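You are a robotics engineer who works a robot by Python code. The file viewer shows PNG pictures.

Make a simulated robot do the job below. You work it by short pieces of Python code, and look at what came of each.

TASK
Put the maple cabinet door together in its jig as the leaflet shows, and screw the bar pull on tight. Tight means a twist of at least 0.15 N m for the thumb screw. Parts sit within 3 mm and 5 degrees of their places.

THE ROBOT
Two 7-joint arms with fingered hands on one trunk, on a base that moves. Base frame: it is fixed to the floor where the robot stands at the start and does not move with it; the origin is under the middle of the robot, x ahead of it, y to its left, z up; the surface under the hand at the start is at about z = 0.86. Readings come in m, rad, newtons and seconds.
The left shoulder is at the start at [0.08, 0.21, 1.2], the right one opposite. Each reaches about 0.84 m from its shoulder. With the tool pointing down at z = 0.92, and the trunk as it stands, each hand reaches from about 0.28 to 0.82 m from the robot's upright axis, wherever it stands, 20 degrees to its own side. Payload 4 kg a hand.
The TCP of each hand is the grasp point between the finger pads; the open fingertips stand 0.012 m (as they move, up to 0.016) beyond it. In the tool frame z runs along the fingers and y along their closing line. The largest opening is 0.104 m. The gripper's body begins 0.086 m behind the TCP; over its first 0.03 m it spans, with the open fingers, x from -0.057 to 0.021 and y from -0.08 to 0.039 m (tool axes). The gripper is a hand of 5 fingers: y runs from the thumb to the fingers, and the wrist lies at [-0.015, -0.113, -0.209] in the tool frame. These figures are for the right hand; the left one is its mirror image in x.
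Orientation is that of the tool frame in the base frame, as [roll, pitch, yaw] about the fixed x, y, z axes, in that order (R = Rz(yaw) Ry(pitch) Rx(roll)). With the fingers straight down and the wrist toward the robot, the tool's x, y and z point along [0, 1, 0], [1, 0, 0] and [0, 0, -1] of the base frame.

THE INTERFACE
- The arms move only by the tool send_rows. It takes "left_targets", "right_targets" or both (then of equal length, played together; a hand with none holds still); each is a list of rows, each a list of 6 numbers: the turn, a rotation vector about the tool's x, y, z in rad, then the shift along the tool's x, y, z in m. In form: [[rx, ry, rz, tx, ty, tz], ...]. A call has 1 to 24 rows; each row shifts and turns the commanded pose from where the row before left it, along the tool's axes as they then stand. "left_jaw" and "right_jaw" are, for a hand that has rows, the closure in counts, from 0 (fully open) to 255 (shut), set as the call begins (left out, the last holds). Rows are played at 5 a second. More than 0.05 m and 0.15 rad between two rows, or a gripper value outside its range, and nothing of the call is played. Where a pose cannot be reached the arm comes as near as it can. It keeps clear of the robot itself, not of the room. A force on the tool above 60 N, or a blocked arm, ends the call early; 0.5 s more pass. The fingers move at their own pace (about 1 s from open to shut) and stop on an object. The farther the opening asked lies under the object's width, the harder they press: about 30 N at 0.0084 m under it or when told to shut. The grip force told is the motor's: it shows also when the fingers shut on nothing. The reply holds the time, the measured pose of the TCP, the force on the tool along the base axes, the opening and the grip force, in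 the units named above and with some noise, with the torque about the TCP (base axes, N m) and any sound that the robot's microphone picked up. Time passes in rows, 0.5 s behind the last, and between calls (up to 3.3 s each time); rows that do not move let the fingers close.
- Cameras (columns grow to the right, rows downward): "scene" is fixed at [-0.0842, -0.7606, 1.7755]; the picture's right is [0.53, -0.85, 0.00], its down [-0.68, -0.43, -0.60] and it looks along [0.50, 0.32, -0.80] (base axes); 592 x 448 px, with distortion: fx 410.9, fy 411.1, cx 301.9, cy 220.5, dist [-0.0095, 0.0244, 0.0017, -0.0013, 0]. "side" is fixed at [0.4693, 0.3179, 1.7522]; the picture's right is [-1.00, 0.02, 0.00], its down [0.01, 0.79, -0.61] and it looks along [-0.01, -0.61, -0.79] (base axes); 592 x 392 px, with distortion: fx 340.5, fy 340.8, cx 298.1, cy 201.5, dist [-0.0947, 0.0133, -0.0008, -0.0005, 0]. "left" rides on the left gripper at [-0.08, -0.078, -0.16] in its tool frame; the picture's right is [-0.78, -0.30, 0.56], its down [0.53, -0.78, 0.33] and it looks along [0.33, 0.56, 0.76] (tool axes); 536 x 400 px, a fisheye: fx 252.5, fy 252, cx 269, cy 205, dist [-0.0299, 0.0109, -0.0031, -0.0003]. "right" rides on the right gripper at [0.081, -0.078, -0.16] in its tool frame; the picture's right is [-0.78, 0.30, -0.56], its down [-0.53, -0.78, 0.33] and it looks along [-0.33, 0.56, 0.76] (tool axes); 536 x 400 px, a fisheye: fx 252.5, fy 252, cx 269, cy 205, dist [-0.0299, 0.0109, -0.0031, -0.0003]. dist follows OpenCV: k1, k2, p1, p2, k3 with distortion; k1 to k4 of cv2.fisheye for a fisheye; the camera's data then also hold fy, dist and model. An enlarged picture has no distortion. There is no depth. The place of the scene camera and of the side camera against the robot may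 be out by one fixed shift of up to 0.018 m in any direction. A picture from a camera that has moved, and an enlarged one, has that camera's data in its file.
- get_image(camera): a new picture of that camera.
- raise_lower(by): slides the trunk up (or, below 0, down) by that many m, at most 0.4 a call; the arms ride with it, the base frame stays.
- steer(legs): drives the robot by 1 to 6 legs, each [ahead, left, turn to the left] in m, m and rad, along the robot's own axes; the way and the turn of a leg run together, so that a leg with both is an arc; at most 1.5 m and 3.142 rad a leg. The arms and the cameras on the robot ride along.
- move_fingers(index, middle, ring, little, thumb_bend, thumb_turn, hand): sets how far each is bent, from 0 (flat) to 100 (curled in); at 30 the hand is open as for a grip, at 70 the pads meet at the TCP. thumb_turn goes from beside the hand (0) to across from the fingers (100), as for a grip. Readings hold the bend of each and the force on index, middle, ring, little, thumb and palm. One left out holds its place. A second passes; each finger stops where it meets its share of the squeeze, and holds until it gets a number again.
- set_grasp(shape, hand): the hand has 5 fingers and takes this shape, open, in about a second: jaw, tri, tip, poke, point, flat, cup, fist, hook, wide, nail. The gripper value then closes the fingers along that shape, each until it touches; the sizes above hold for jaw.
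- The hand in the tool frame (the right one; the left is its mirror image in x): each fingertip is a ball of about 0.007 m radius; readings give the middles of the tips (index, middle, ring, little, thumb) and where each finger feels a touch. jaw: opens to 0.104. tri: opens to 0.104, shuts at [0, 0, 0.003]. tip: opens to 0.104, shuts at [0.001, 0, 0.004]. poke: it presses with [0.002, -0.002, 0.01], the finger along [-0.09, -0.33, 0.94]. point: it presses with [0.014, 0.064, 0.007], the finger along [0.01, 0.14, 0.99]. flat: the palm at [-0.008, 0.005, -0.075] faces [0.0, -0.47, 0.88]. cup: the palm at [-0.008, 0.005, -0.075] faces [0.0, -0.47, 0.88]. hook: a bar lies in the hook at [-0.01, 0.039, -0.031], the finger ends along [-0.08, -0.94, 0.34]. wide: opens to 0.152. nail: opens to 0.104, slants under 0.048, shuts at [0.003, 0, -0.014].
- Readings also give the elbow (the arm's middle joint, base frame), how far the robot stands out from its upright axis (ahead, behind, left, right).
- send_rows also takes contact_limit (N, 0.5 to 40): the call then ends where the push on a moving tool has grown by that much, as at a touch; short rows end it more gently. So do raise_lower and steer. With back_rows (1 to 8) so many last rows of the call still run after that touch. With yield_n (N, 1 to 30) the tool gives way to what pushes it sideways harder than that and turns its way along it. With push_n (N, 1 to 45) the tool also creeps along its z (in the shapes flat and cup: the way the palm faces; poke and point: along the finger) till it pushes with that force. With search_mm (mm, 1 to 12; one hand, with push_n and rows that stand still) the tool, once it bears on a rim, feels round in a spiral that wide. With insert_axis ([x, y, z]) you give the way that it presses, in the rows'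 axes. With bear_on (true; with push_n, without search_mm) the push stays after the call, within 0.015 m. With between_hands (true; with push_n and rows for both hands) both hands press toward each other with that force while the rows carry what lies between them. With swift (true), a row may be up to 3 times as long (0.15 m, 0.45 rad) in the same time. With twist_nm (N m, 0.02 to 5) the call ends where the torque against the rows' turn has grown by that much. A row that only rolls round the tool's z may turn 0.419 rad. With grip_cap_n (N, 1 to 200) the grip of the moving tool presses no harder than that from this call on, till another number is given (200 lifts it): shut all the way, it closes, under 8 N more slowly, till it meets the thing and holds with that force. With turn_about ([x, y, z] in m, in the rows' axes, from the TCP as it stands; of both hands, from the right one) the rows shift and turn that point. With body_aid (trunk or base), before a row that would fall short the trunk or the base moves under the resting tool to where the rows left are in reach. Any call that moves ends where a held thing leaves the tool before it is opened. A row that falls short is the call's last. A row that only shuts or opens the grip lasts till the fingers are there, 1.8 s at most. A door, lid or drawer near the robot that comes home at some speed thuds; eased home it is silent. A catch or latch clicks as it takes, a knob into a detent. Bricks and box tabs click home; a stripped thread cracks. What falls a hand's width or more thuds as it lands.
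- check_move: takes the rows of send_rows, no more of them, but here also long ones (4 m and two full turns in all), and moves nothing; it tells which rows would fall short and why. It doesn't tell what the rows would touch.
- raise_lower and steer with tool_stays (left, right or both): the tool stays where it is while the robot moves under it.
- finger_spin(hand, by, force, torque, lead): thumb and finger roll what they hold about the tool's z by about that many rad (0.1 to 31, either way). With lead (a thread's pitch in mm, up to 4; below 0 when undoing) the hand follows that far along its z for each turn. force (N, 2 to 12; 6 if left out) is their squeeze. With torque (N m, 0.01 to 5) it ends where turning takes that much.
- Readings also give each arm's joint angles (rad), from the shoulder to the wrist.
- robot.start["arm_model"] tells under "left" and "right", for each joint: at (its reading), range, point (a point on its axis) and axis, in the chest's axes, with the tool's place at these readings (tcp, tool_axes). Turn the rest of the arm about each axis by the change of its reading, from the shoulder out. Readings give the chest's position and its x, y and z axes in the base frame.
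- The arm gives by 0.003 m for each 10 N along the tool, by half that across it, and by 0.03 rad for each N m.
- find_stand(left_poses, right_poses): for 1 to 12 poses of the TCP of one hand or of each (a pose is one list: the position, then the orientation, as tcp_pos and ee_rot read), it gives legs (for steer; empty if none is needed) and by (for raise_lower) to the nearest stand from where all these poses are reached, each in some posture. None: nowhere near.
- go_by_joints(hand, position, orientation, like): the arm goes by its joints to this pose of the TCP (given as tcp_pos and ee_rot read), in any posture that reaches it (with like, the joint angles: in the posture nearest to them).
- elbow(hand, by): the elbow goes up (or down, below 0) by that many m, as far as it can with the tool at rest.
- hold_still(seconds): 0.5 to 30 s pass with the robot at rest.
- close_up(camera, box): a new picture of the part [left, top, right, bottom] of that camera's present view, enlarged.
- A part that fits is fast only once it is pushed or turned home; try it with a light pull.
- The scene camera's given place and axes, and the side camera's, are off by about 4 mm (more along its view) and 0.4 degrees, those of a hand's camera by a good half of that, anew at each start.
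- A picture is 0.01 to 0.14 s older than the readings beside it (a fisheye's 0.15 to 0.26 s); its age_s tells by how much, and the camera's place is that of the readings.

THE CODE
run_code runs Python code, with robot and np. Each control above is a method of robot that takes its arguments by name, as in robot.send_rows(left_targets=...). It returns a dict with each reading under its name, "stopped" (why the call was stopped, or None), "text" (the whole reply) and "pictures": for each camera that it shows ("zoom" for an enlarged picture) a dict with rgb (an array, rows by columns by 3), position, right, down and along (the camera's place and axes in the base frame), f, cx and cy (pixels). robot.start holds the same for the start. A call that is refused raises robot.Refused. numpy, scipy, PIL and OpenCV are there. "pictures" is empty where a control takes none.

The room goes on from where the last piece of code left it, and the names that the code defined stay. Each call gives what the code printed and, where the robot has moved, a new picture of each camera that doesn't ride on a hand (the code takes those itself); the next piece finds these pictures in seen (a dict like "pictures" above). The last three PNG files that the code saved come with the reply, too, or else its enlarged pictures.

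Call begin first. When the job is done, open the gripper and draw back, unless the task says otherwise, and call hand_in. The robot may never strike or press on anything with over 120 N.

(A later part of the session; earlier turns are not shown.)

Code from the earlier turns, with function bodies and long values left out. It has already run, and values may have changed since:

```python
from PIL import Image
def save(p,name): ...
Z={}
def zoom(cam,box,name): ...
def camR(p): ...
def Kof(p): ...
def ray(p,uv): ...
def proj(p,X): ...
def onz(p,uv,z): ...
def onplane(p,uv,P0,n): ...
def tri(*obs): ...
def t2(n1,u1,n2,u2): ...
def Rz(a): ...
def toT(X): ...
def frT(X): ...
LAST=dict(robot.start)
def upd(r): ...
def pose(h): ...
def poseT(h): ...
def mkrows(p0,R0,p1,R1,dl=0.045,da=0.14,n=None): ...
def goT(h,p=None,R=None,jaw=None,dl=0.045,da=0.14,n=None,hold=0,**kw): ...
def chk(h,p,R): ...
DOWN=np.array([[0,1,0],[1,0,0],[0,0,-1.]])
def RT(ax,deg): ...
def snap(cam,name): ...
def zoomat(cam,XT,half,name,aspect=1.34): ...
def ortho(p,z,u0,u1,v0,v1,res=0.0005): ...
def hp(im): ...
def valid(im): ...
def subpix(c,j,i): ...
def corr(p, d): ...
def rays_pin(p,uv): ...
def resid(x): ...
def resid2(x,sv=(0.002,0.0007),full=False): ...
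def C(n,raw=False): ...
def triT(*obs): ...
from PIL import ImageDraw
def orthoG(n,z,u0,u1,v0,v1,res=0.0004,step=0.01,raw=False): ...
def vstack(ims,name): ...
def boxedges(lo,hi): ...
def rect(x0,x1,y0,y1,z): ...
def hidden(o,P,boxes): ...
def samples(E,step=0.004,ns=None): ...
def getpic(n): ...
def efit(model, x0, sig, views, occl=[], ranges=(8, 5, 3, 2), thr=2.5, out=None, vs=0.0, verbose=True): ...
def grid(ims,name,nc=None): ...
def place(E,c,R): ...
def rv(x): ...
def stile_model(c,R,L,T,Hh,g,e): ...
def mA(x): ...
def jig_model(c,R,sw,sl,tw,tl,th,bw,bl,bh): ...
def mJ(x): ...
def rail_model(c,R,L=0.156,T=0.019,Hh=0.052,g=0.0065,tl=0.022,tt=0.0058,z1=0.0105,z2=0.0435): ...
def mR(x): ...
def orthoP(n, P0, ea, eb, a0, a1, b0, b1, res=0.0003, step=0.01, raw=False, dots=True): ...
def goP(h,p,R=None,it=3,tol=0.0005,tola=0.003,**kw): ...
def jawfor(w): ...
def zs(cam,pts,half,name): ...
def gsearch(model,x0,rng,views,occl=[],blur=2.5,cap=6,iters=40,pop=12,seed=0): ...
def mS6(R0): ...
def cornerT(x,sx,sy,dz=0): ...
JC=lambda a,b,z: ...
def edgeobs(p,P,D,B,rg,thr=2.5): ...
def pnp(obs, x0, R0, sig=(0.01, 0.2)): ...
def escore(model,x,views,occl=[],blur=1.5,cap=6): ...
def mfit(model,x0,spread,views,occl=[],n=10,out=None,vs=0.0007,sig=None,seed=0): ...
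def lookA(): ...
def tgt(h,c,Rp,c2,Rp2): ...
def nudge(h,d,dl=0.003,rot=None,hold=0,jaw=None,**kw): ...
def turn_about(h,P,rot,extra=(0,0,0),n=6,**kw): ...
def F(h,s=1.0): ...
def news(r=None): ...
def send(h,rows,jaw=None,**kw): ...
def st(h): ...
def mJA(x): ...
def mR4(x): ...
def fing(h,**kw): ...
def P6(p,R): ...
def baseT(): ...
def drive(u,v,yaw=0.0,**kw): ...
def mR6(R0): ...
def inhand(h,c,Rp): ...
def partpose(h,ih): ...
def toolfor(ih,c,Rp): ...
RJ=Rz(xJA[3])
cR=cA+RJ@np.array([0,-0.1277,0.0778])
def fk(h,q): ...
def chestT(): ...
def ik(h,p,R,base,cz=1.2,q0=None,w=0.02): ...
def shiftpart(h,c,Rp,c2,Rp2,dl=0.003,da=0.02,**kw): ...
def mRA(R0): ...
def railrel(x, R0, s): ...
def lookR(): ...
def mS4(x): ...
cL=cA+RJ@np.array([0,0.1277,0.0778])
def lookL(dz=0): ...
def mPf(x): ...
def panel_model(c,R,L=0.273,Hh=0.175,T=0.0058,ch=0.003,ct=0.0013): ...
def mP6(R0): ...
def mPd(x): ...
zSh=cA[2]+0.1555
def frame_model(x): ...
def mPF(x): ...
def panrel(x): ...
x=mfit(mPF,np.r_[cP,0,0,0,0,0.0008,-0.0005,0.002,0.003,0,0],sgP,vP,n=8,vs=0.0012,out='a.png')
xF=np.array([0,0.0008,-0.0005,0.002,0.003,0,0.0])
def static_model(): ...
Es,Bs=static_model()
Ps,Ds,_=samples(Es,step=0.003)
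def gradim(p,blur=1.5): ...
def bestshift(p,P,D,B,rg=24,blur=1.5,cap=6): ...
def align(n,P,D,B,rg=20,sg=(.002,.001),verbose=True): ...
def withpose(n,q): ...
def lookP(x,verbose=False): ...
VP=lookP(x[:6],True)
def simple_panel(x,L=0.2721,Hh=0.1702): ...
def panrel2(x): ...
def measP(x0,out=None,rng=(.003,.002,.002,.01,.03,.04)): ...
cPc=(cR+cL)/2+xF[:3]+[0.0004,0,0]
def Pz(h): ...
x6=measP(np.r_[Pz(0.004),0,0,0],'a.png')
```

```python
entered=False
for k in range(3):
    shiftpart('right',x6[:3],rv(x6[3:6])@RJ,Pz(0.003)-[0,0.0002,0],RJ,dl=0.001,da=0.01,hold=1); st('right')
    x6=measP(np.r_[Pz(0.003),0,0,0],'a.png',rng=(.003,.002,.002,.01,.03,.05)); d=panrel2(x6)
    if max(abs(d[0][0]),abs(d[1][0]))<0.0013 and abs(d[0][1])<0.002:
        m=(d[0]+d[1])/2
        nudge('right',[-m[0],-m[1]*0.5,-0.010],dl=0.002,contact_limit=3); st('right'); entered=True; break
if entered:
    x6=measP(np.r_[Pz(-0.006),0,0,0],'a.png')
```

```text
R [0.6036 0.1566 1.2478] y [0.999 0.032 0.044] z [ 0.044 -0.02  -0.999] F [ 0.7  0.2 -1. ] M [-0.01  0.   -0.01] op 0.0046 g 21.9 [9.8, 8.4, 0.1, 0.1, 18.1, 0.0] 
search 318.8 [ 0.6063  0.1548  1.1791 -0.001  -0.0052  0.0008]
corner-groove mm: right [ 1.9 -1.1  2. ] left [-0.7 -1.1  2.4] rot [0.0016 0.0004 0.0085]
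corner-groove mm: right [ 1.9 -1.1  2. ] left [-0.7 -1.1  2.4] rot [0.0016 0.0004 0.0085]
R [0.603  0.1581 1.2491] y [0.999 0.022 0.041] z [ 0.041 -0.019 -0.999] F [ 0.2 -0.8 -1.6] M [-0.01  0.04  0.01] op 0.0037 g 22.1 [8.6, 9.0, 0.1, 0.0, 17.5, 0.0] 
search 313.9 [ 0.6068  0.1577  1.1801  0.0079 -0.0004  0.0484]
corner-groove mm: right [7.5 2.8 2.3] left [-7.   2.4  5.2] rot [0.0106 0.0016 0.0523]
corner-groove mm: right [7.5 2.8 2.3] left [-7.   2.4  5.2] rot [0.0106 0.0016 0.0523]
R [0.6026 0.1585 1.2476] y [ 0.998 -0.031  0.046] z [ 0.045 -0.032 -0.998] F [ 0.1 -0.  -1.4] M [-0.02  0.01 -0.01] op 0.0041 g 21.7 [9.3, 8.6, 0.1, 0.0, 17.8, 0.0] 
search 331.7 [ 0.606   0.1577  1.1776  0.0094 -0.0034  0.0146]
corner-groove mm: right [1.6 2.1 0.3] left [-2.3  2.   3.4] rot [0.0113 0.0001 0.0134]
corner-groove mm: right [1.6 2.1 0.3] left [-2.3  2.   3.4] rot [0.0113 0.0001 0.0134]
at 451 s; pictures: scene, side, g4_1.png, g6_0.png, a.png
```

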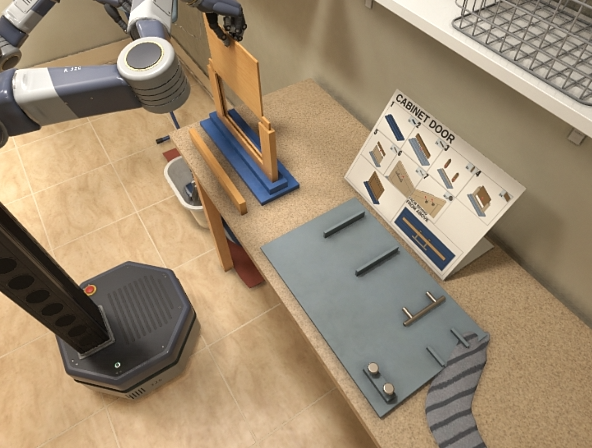

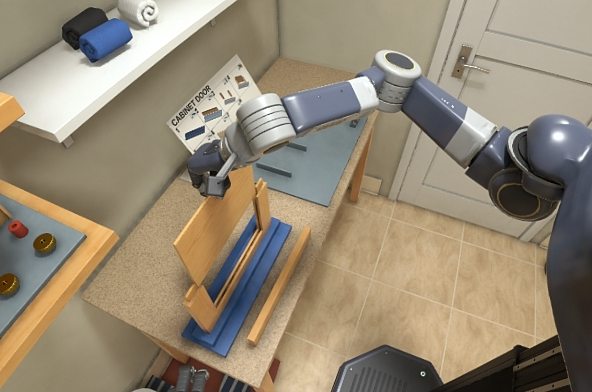

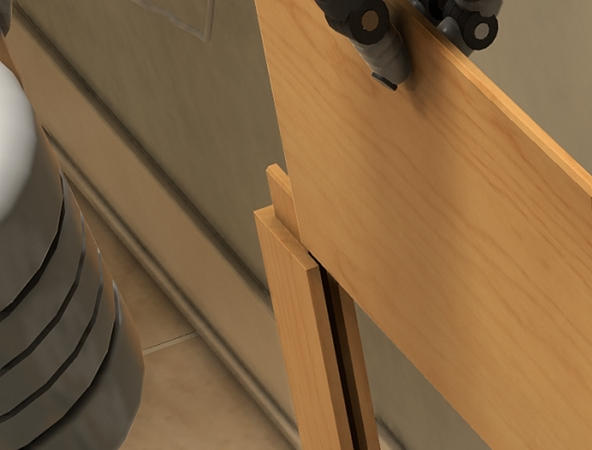

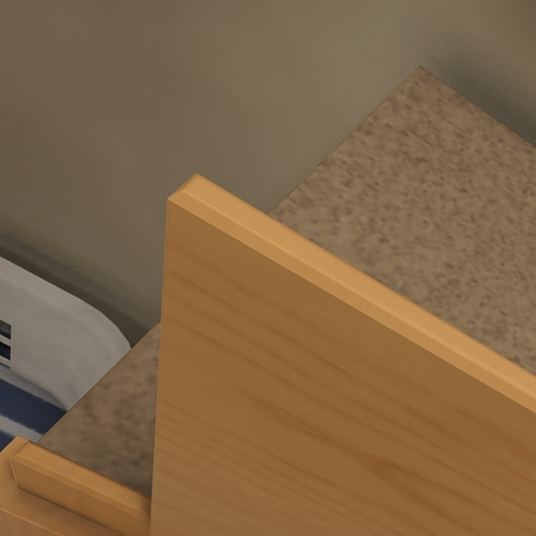

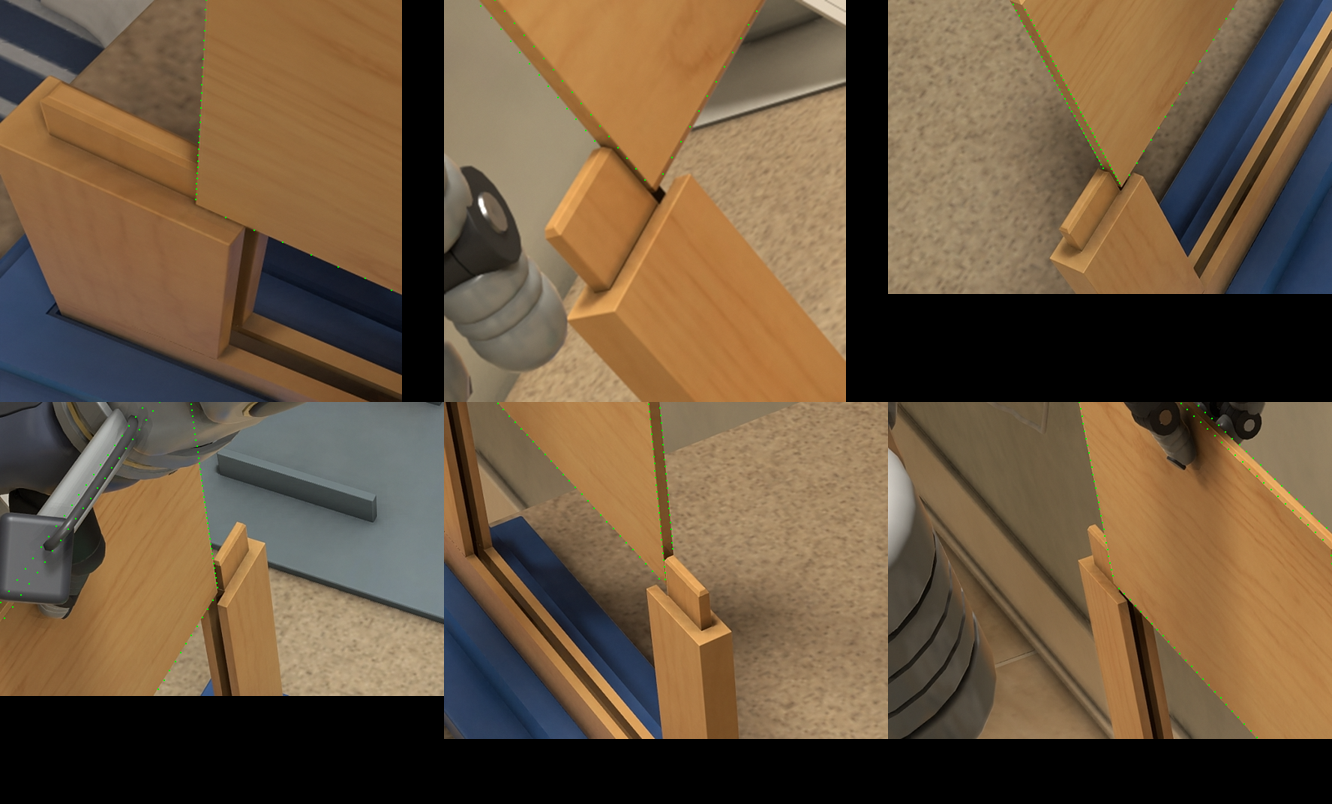

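```python
import inspect
print(x6)
st('right'); st('left')
```

```text
[0.6057 0.1577 1.1781 0.0113 0.0001 0.0134]
R [0.6026 0.1585 1.2476] y [ 0.998 -0.031  0.046] z [ 0.045 -0.032 -0.998] F [ 0.1 -0.  -1.4] M [-0.02  0.01 -0.01] op 0.0041 g 21.7 [9.3, 8.6, 0.1, 0.0, 17.8, 0.0] 
L [0.4609 0.4693 1.1711] y [ 0.495 -0.707  0.505] z [ 0.29  -0.414 -0.863] F [-0.2 -0.1 -0.4] M [ 0.01 -0.    0.  ] op 0.0411 g 0.1 [0.0, 0.1, 0.1, 0.1, 0.0, 0.0]
at 451 s; pictures: none, as the robot has not moved
```

```python
x7=measP(x6,'o.png'); st('right')
print(LAST['right_bend'],LAST['right_fingertips'])
print([k for k in LAST.keys()])
```

```text
search 331.9 [ 0.6055  0.1577  1.1788  0.0093 -0.0028  0.0104]
corner-groove mm: right [1.5 2.  0.3] left [-2.3  2.   3.4] rot [0.0115 0.0003 0.0133]
R [0.6026 0.1585 1.2476] y [ 0.998 -0.031  0.046] z [ 0.045 -0.032 -0.998] F [ 0.1 -0.  -1.4] M [-0.02  0.01 -0.01] op 0.0041 g 21.7 [9.3, 8.6, 0.1, 0.0, 17.8, 0.0] 
[70.0, 70.0, 100.0, 100.0, 70.0, 100.0] [[0.009, 0.0072, 0.0025], [-0.0092, 0.0081, 0.0032], [-0.0249, -0.0043, -0.0652], [-0.0371, -0.0051, -0.0713], [0.0001, -0.006, 0.0016]]
['stopped', 'text', 'time', 'left_tcp_pos', 'left_ee_rot', 'left_ft_force', 'left_torque', 'left_opening', 'left_grasp_force', 'left_shape', 'left_bend', 'left_finger forces', 'left_fingertips', 'left_joint angles', 'left_elbow', 'right_tcp_pos', 'right_ee_rot', 'right_ft_force', 'right_torque', 'right_opening', 'right_grasp_force', 'right_shape', 'right_bend', 'right_finger forces', 'right_fingertips', 'right_joint angles', 'right_elbow', 'trunk travel left (down, up)', 'robot x, y, heading', 'stands out', 'chest position', 'chest axes', 'pictures', 'arm_model', 'left_mean force', 'right_mean force', "left joints allow a turn about the tool's z of", "right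 joints allow a turn about the tool's z of", 'right hand out of reach, approached as far as the arm can', 'right_touch', 'stopped in row 4 (right hand)', 'stopped in row 5 (right hand)', 'stopped in row 14 (right hand)', 'left_touch', 'stopped in row 13 (left hand)']
at 451 s; pictures: g4_1.png, g6_0.png, o.png
```

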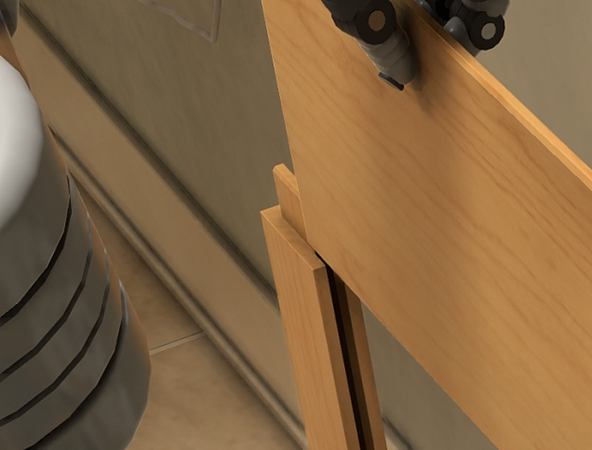

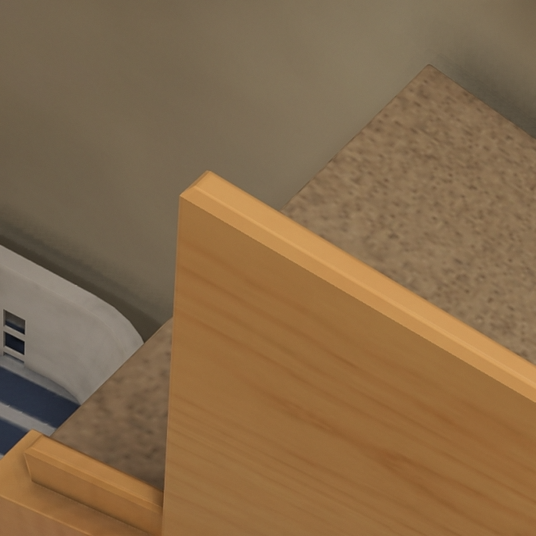

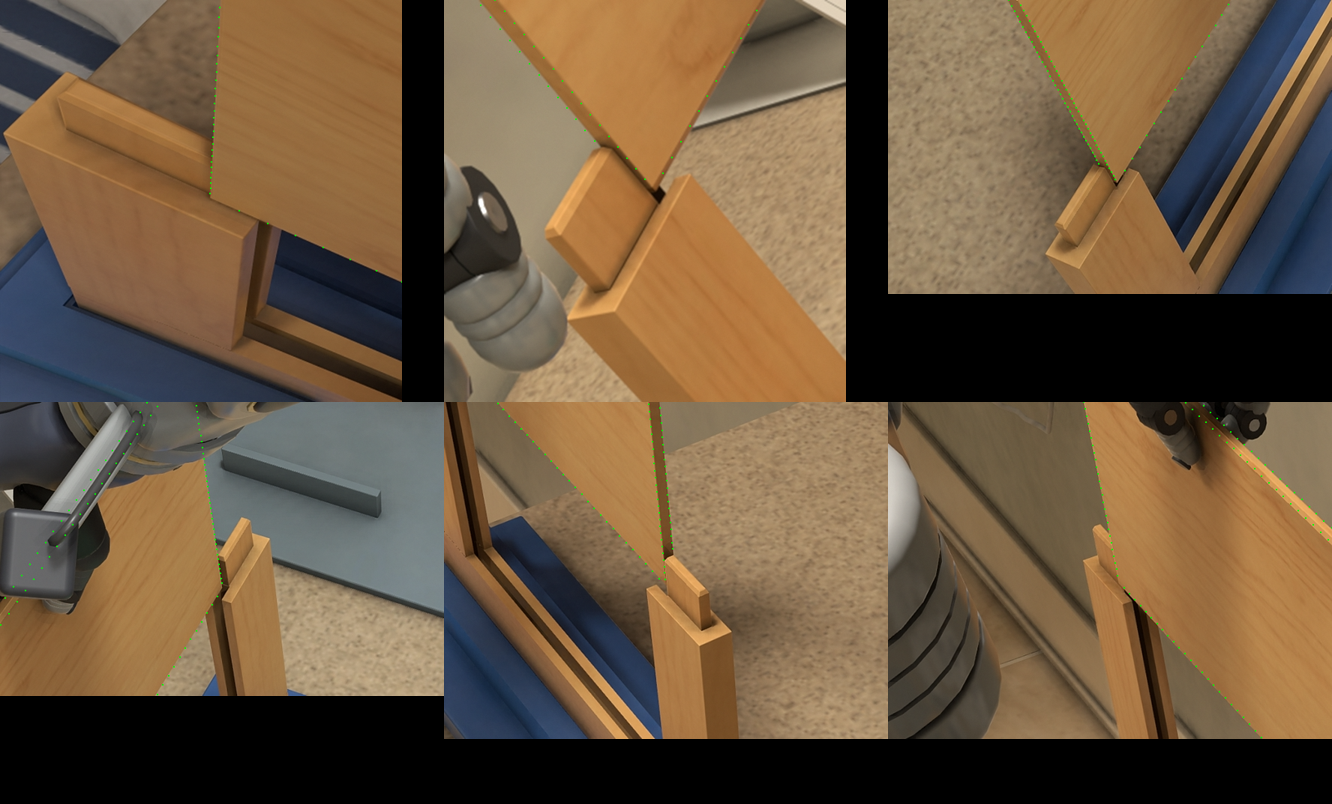

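```python
p,R=poseT('right')
R1=rv(np.array([0,0,-0.0133]))@R; p1=p+[0.0004,-0.0017,0.0005]
rows=mkrows(p,R,p1,R1,n=1)+[[0.]*6]+mkrows(p1,R1,p1+[0,0,-0.010],R1,n=4)
send('right',rows,contact_limit=3); st('right')
x8=measP(x7+np.r_[poseT('right')[0]-p,0,0,-0.013],'o.png')
```

```text
R [0.6028 0.1569 1.2385] y [ 0.998 -0.046  0.048] z [ 0.046 -0.038 -0.998] F [ 0.4  1.  -0.5] M [-0.03 -0.    0.02] op 0.0052 g 21.7 [8.8, 9.5, 0.0, 0.0, 18.3, 0.0] 
search 196.6 [ 0.604   0.1577  1.1677  0.0021 -0.0287  0.0048]
corner-groove mm: right [ 0.8  1.3 -7.9] left [-0.5  1.3 -8. ] rot [-0.0002 -0.0255  0.0038]
at 452 s; pictures: scene, side, g4_1.png, g6_0.png, o.png
```

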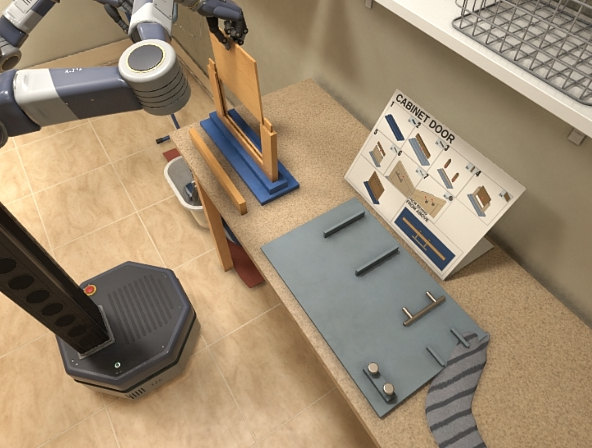

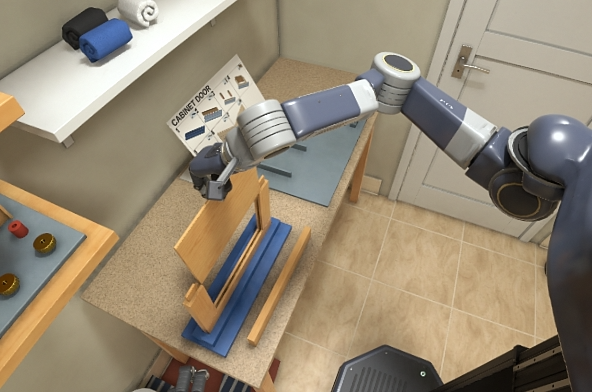

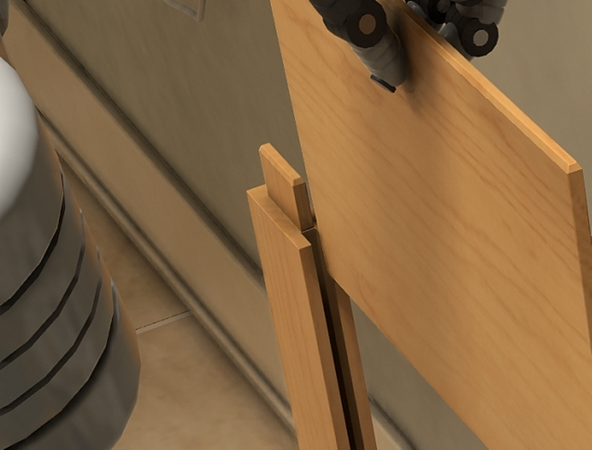

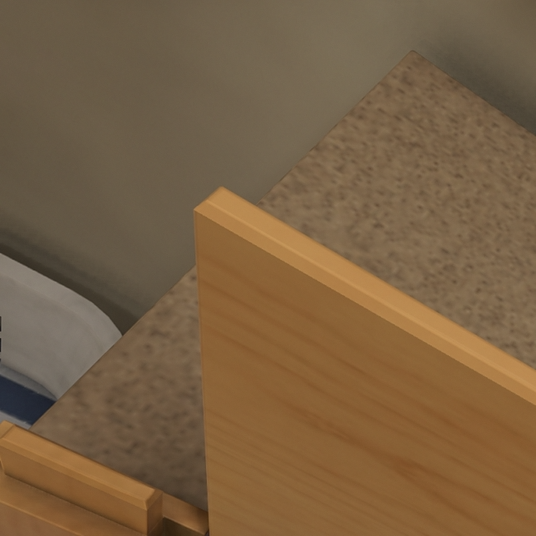

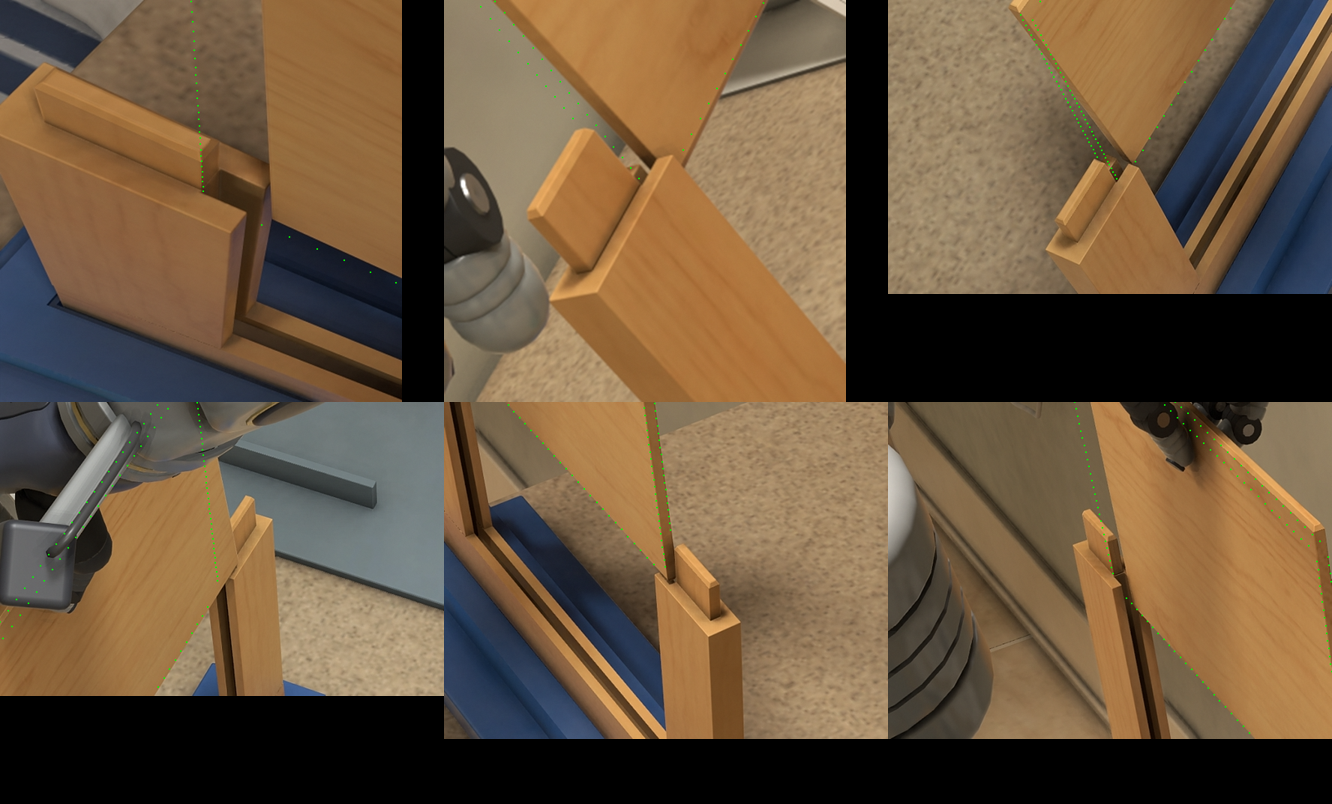

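```python
x0=x8.copy(); x0[0]+=0.004; x0[3:6]=[0.011,0,-0.08]
x8=measP(x0,'o.png',rng=(.006,.003,.002,.015,.05,.07))
zs('scene',[cR+[0,0.008,0.078]],22,'a'); zs('side',[cR+[0,0.008,0.078]],22,'b')
grid(['a_0','b_0'],'o2.png')
print(LAST['right_bend'],LAST['right_fingertips'])
```

```text
search 228.4 [ 0.6064  0.155   1.1667 -0.0036 -0.0073 -0.0197]
corner-groove mm: right [-3.2 -7.8 -2.4] left [  4.3  -8.2 -14.3] rot [-0.0439 -0.0061 -0.0284]
[71.0, 70.0, 100.0, 100.0, 69.0, 100.0] [[0.0079, 0.0065, 0.0016], [-0.0089, 0.0084, 0.0024], [-0.0249, -0.0043, -0.0652], [-0.0371, -0.0051, -0.0713], [0.0001, -0.006, 0.0016]]
at 452 s; pictures: a_0.png, b_0.png, o2.png
```

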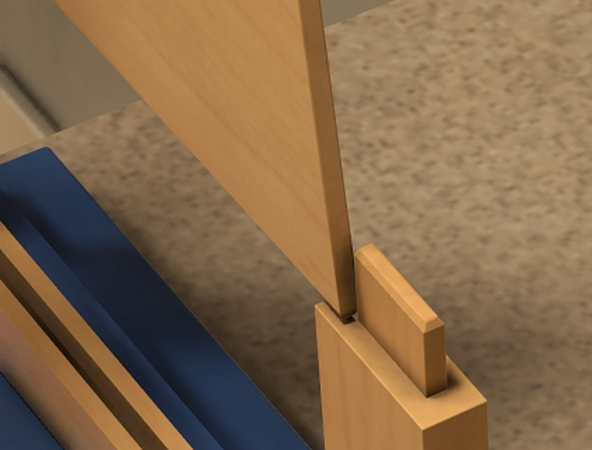

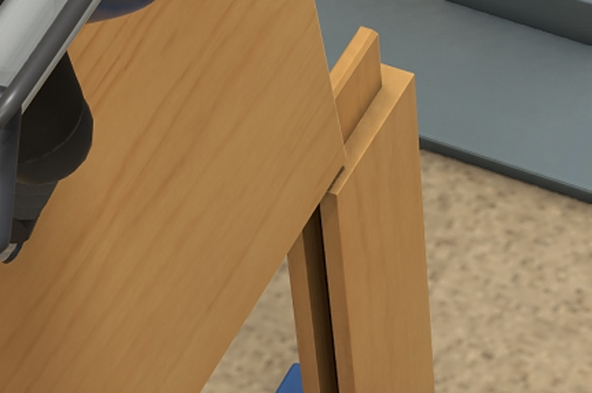

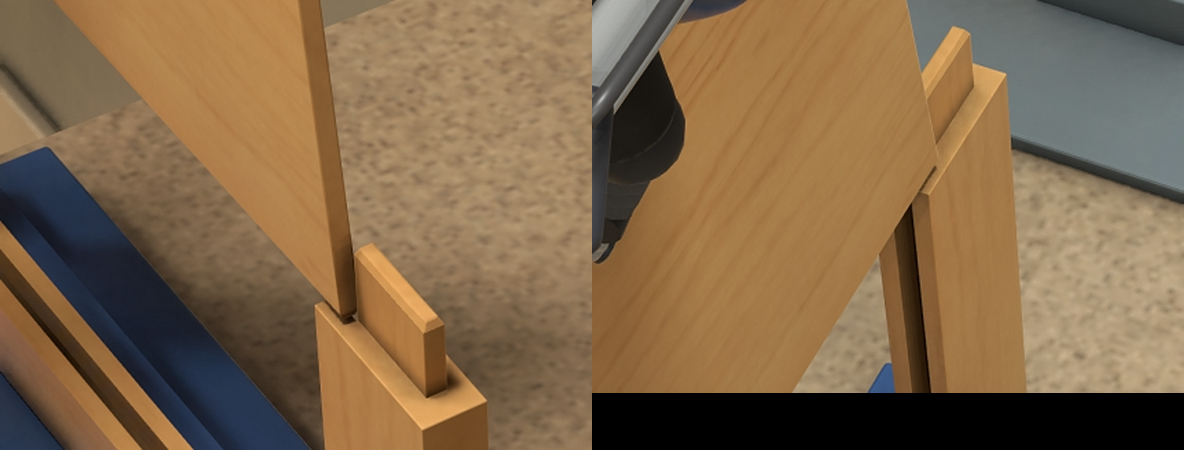

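```python
x0=np.array([0.609,0.156,1.169,-0.03,0,-0.07])
VP=lookP(x0)
best=gsearch(simple_panel,x0,(.006,.006,.003,.04,.06,.05),VP,Bs,blur=4,iters=60,pop=15)
x8=measP(best,'o.png',rng=(.002,.002,.002,.01,.02,.02))
```

```text
search 353.0 [ 0.6053  0.1501  1.1719 -0.0671 -0.0011 -0.0365]
search 375.2 [ 0.6053  0.1501  1.1724 -0.0655  0.0029 -0.0347]
corner-groove mm: right [ -5.4 -12.    4.5] left [  2.6 -12.7 -13.2] rot [-0.0654  0.0036 -0.0307]
at 452 s; pictures: g4_1.png, g6_0.png, o.png
```

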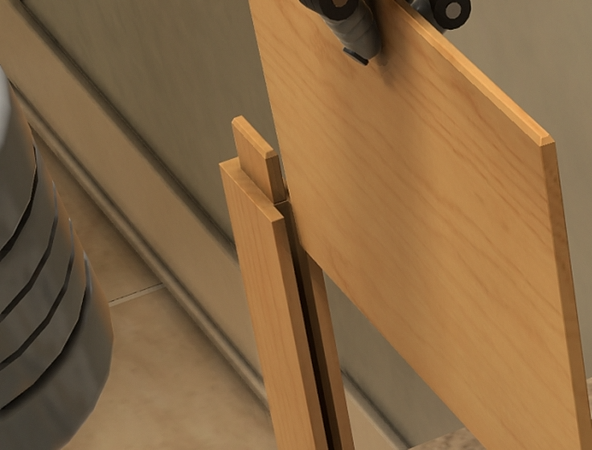

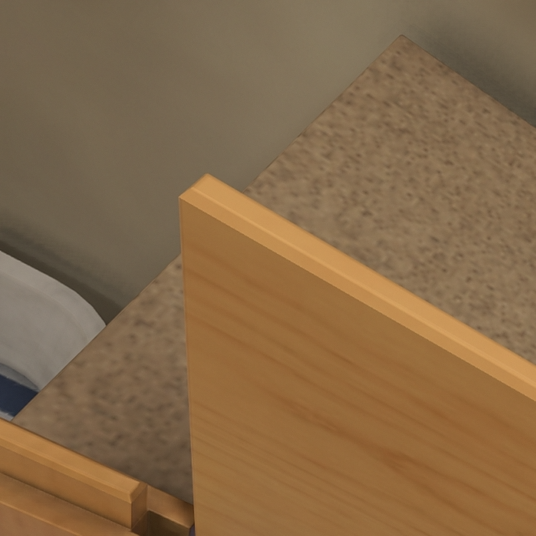

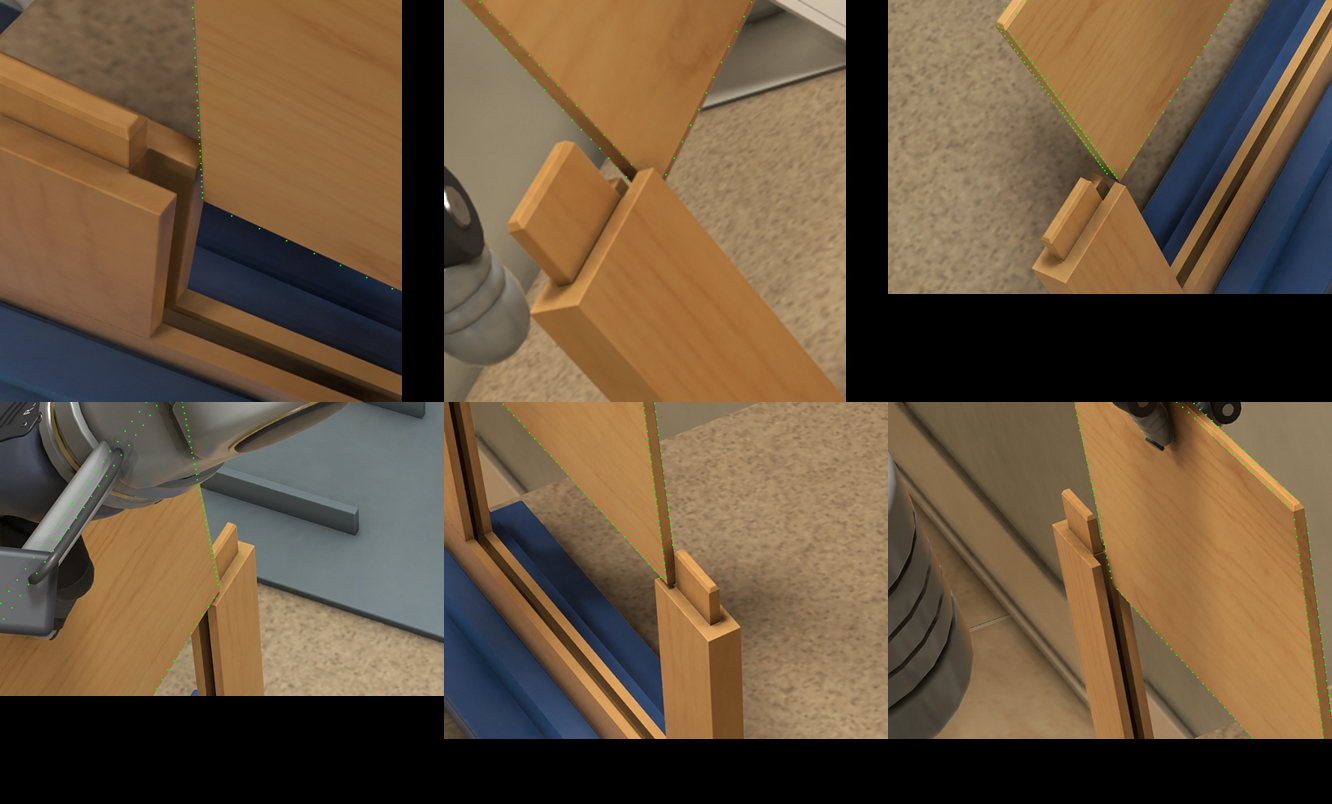

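```python
p,R=poseT('right')
R1=rv(np.array([0.02,0,0]))@R; p1=p+[0,0,0.011]
R2=rv(np.array([0.065,0,0]))@R; p2=p+[0,0,0.024]
send('right',mkrows(p,R,p1,R1,n=4)+mkrows(p1,R1,p2,R2,n=4),contact_limit=4); st('right')
print(LAST['right_bend'],LAST['right_fingertips'])
x9=measP(np.array([0.6053,0.156,1.195,0,0,-0.02]),'o.png',rng=(.004,.005,.003,.03,.04,.06))
```

```text
R [0.6022 0.1556 1.2629] y [ 0.998 -0.049  0.04 ] z [ 0.041  0.027 -0.999] F [ 0.6 -0.2 -1.3] M [-0.01  0.02 -0.01] op 0.005 g 21.9 [9.4, 8.2, 0.0, 0.1, 17.6, 0.0] 
[70.0, 70.0, 100.0, 100.0, 69.0, 100.0] [[0.0071, 0.008, 0.0032], [-0.0103, 0.0072, 0.003], [-0.0249, -0.0043, -0.0652], [-0.0371, -0.0051, -0.0713], [-0.0008, -0.0065, 0.0017]]
search 340.6 [ 0.6045  0.1552  1.1928  0.0298  0.0124 -0.0795]
corner-groove mm: right [-13.7   2.3  12.3] left [ 8.   1.3 21.4] rot [ 0.0336  0.0105 -0.0808]
at 454 s; pictures: scene, side, g4_1.png, g6_0.png, o.png
```

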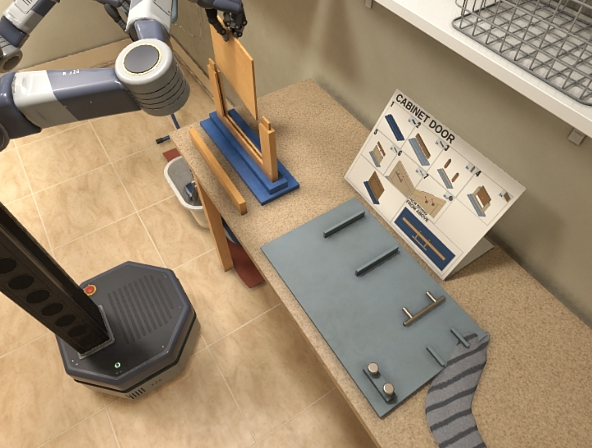

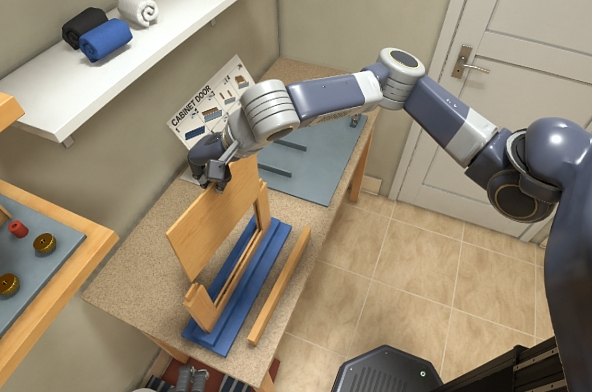

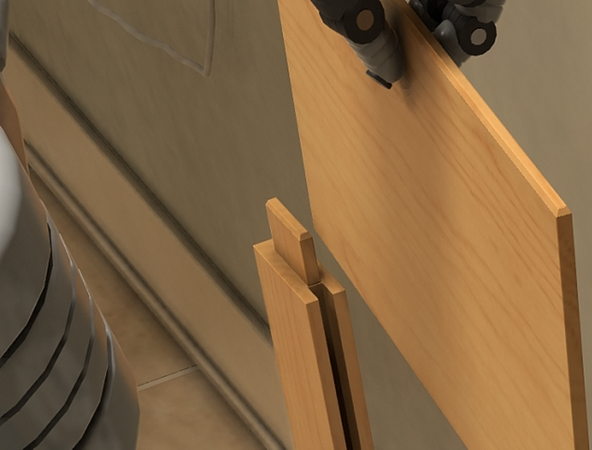

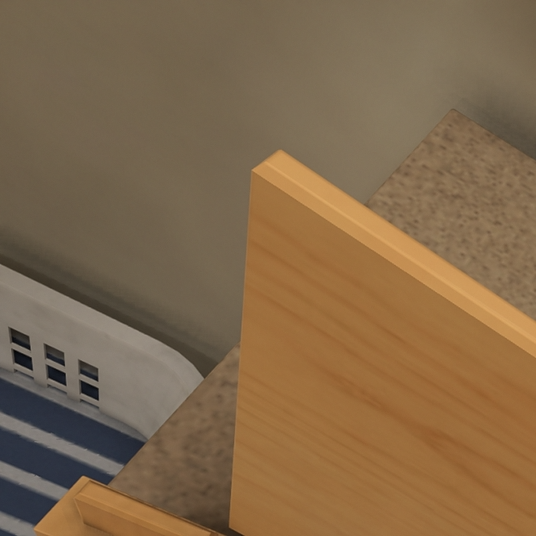

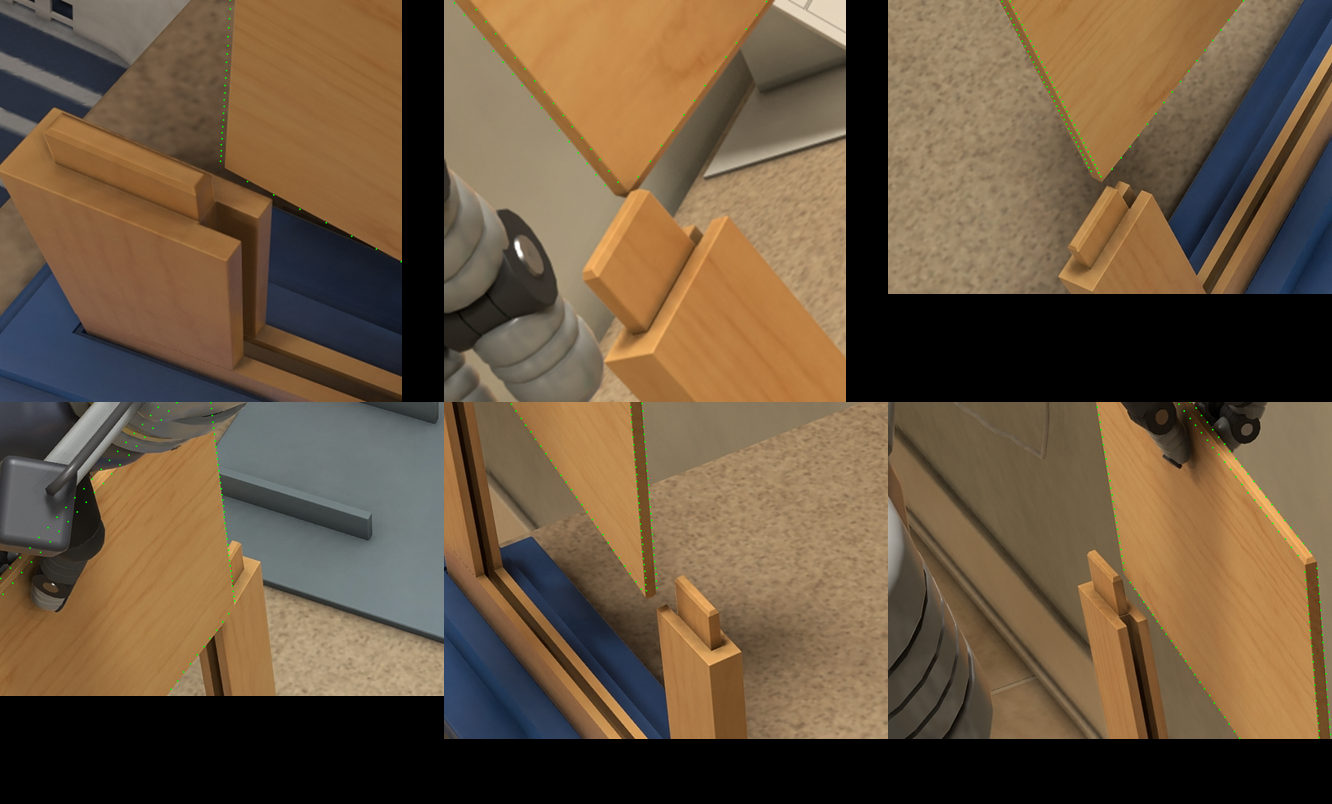

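```python
p,R=poseT('right')
nudge('right',[0.002,0,0.018],rot=[-0.025,0,0.055],contact_limit=4); st('right')
RLp=RT('x',-60)@DOWN
print(chk('left',[0.606,0.345,1.245],RLp)); print(chk('left',[0.606,0.278,1.21],RLp))
```

```text
R [0.6046 0.1562 1.2798] y [0.999 0.007 0.046] z [ 0.046  0.01  -0.999] F [ 1.3 -0.4 -1.2] M [ 0.    0.01 -0.04] op 0.0045 g 21.8 [9.4, 8.6, 0.0, 0.0, 17.9, 0.0] 
{'stopped': None, 'text': 'every row is in reach\nleft fingertips at the last pose, as now bent (base frame): [[0.716, 0.045, 1.248], [0.72, 0.052, 1.233], [0.713, 0.121, 1.25], [0.716, 0.132, 1.243], [0.665, 0.073, 1.241]]', 'every row is in reach': '', 'left fingertips at the last pose, as now bent (base frame)': [[0.716, 0.045, 1.248], [0.72, 0.052, 1.233], [0.713, 0.121, 1.25], [0.716, 0.132, 1.243], [0.665, 0.073, 1.241]], 'pictures': {}}
{'stopped': None, 'text': 'every row is in reach\nleft fingertips at the last pose, as now bent (base frame): [[0.688, -0.016, 1.212], [0.692, -0.009, 1.198], [0.685, 0.06, 1.214], [0.688, 0.071, 1.208], [0.638, 0.012, 1.206]]', 'every row is in reach': '', 'left fingertips at the last pose, as now bent (base frame)': [[0.688, -0.016, 1.212], [0.692, -0.009, 1.198], [0.685, 0.06, 1.214], [0.688, 0.071, 1.208], [0.638, 0.012, 1.206]], 'pictures': {}}
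at 456 s; pictures: scene, side
```

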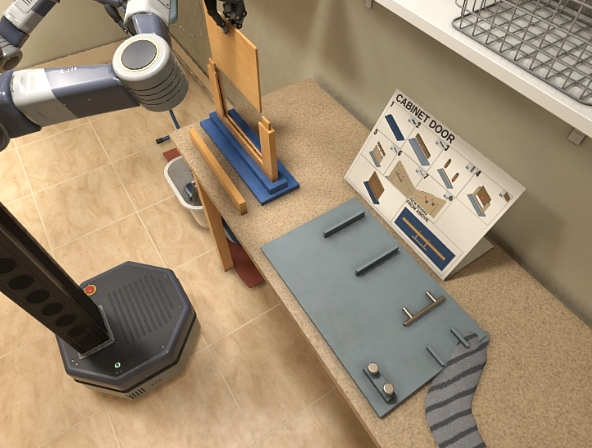

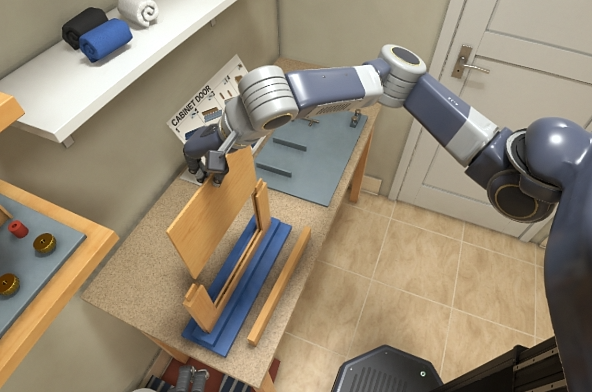

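```python
goT('left',[0.55,0.39,1.19],RLp,dl=0.03,da=0.1); goT('left',[0.603,0.325,1.205],RLp,dl=0.015,contact_limit=4); st('left')
x10=measP(np.array([0.6065,0.155,1.21,0.008,0.01,-0.03]),'o.png',rng=(.004,.005,.003,.03,.04,.07))
print(LAST['right_fingertips'])
```

```text
L [0.6022 0.3258 1.2053] y [ 1.    -0.003  0.004] z [-0.001 -0.866 -0.499] F [-0.6  0.3 -0.4] M [ 0.02 -0.   -0.01] op 0.0411 g 0.1 [0.0, 0.1, 0.1, 0.1, 0.0, 0.0] 
search 312.5 [ 0.605   0.1531  1.2118 -0.002   0.0278 -0.0036]
corner-groove mm: right [-4.  -3.2 35.4] left [-3.4 -3.2 36.1] rot [ 0.0025  0.0288 -0.0032]
[[0.0064, 0.0062, 0.0028], [-0.01, 0.0075, 0.003], [-0.0249, -0.0043, -0.0652], [-0.0371, -0.0051, -0.0713], [-0.001, -0.0071, 0.0014]]
at 463 s; pictures: scene, side, g4_1.png, g6_0.png, o.png
```

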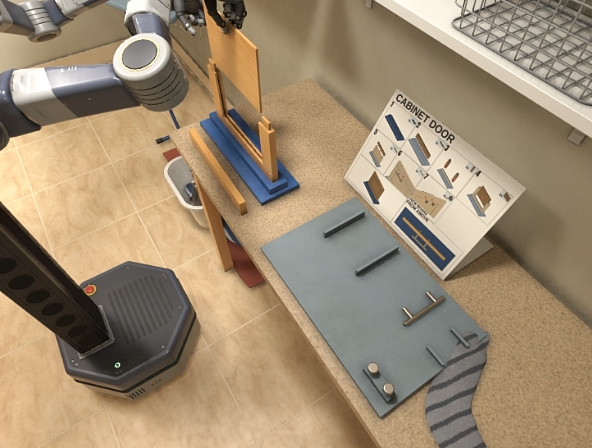

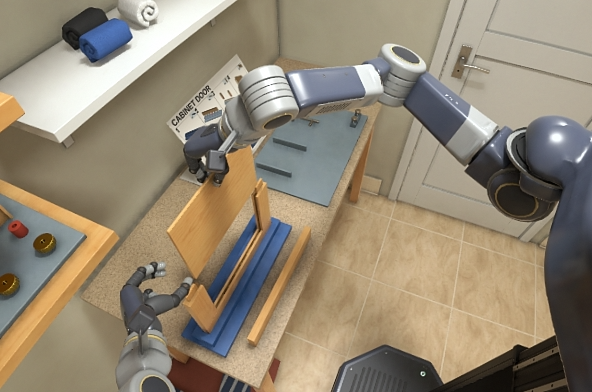

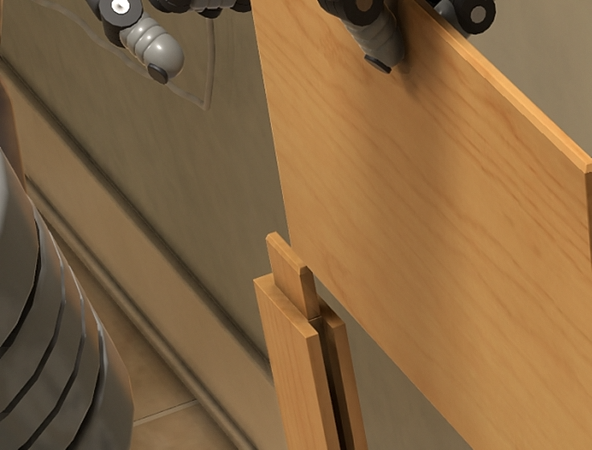

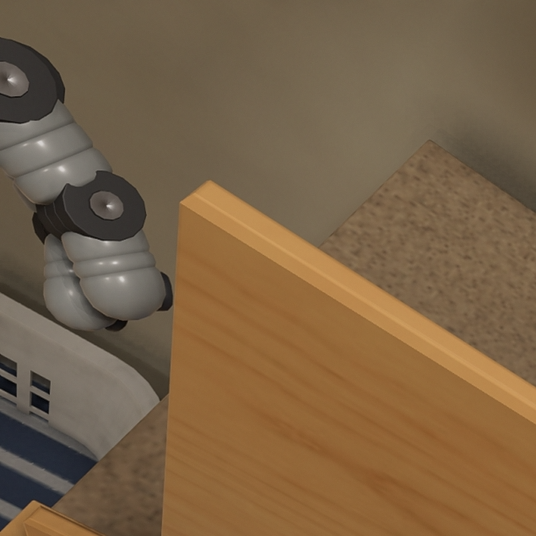

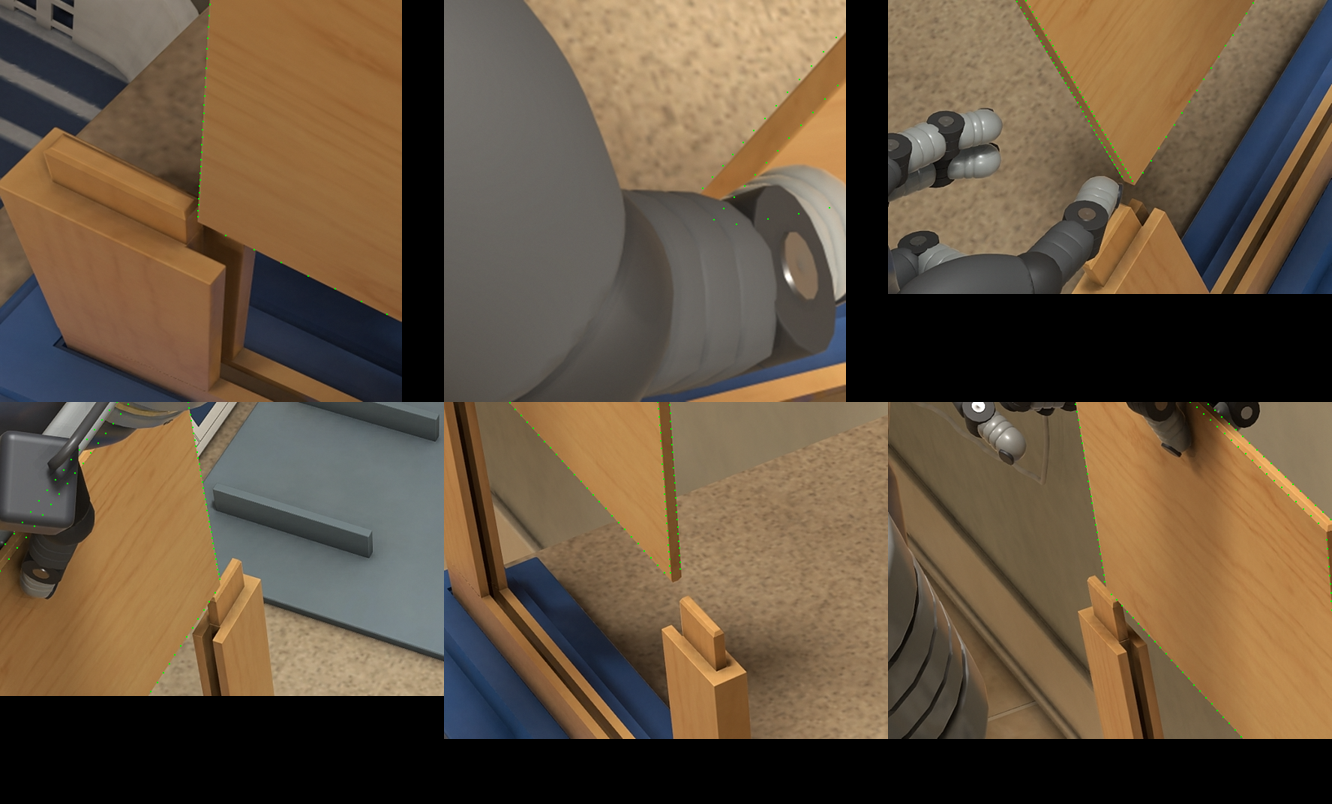

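```python
goT('left',[0.6053,0.275,1.205],RLp,dl=0.01,contact_limit=3); st('left')
send('left',[[0.]*6]*6,255,grip_cap_n=12); st('left'); st('right')
def lookP(x,verbose=False):
    R=rv(x[3:6])@RJ; a=x[:3]+R@[0,0.137,-0.088]; b=x[:3]+R@[0,-0.137,-0.088]
    a[2]=max(a[2],1.06); b[2]=max(b[2],1.06)
    ns=zs('right',[a],28,'g2')+zs('side',[a+[0,0,0.02],b+[0,0,0.02]],33,'g3')+zs('scene',[b,a],33,'g4')
    pb=panel_model(x[:3],R,0.28,0.18,0.016)[1]
    V_=[align(n,Ps,Ds,Bs+pb,20 if n[:2] in('g2','g5') else 6,verbose=verbose) for n in ns]
    t=zs('right',[x[:3]+R@[0,0.12,0.07]],45,'g6')
    return V_+[withpose(t[0],V_[0])]
x11=measP(x10,'o.png',rng=(.004,.003,.003,.02,.04,.04))
```

```text
L [0.6043 0.2723 1.2032] y [1.    0.006 0.002] z [ 0.006 -0.866 -0.499] F [-0.7  0.   0.6] M [ 0.01 -0.    0.  ] op 0.0411 g 0.0 [0.1, 0.0, 0.0, 0.0, 0.0, 0.0] 
L [0.6043 0.2726 1.2033] y [1.    0.006 0.002] z [ 0.006 -0.866 -0.499] F [ 0.9 -0.5 -0.3] M [-0.02  0.02  0.05] op 0.0003 g 12.0 [7.3, 4.0, 0.0, 0.0, 11.1, 0.1] 
R [0.6043 0.1553 1.2799] y [0.999 0.007 0.046] z [ 0.046  0.01  -0.999] F [-1.   1.3 -3.2] M [ 0.03 -0.03  0.01] op 0.0047 g 21.7 [8.7, 7.7, 0.0, 0.0, 16.5, 0.0] 
search 246.3 [ 0.6062  0.1537  1.2103  0.0003  0.0211 -0.0024]
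corner-groove mm: right [-2.2 -2.9 34.4] left [-2.5 -2.9 35.5] rot [0.004  0.0223 0.0003]
at 468 s; pictures: scene, side, g4_1.png, g6_0.png, o.png
```

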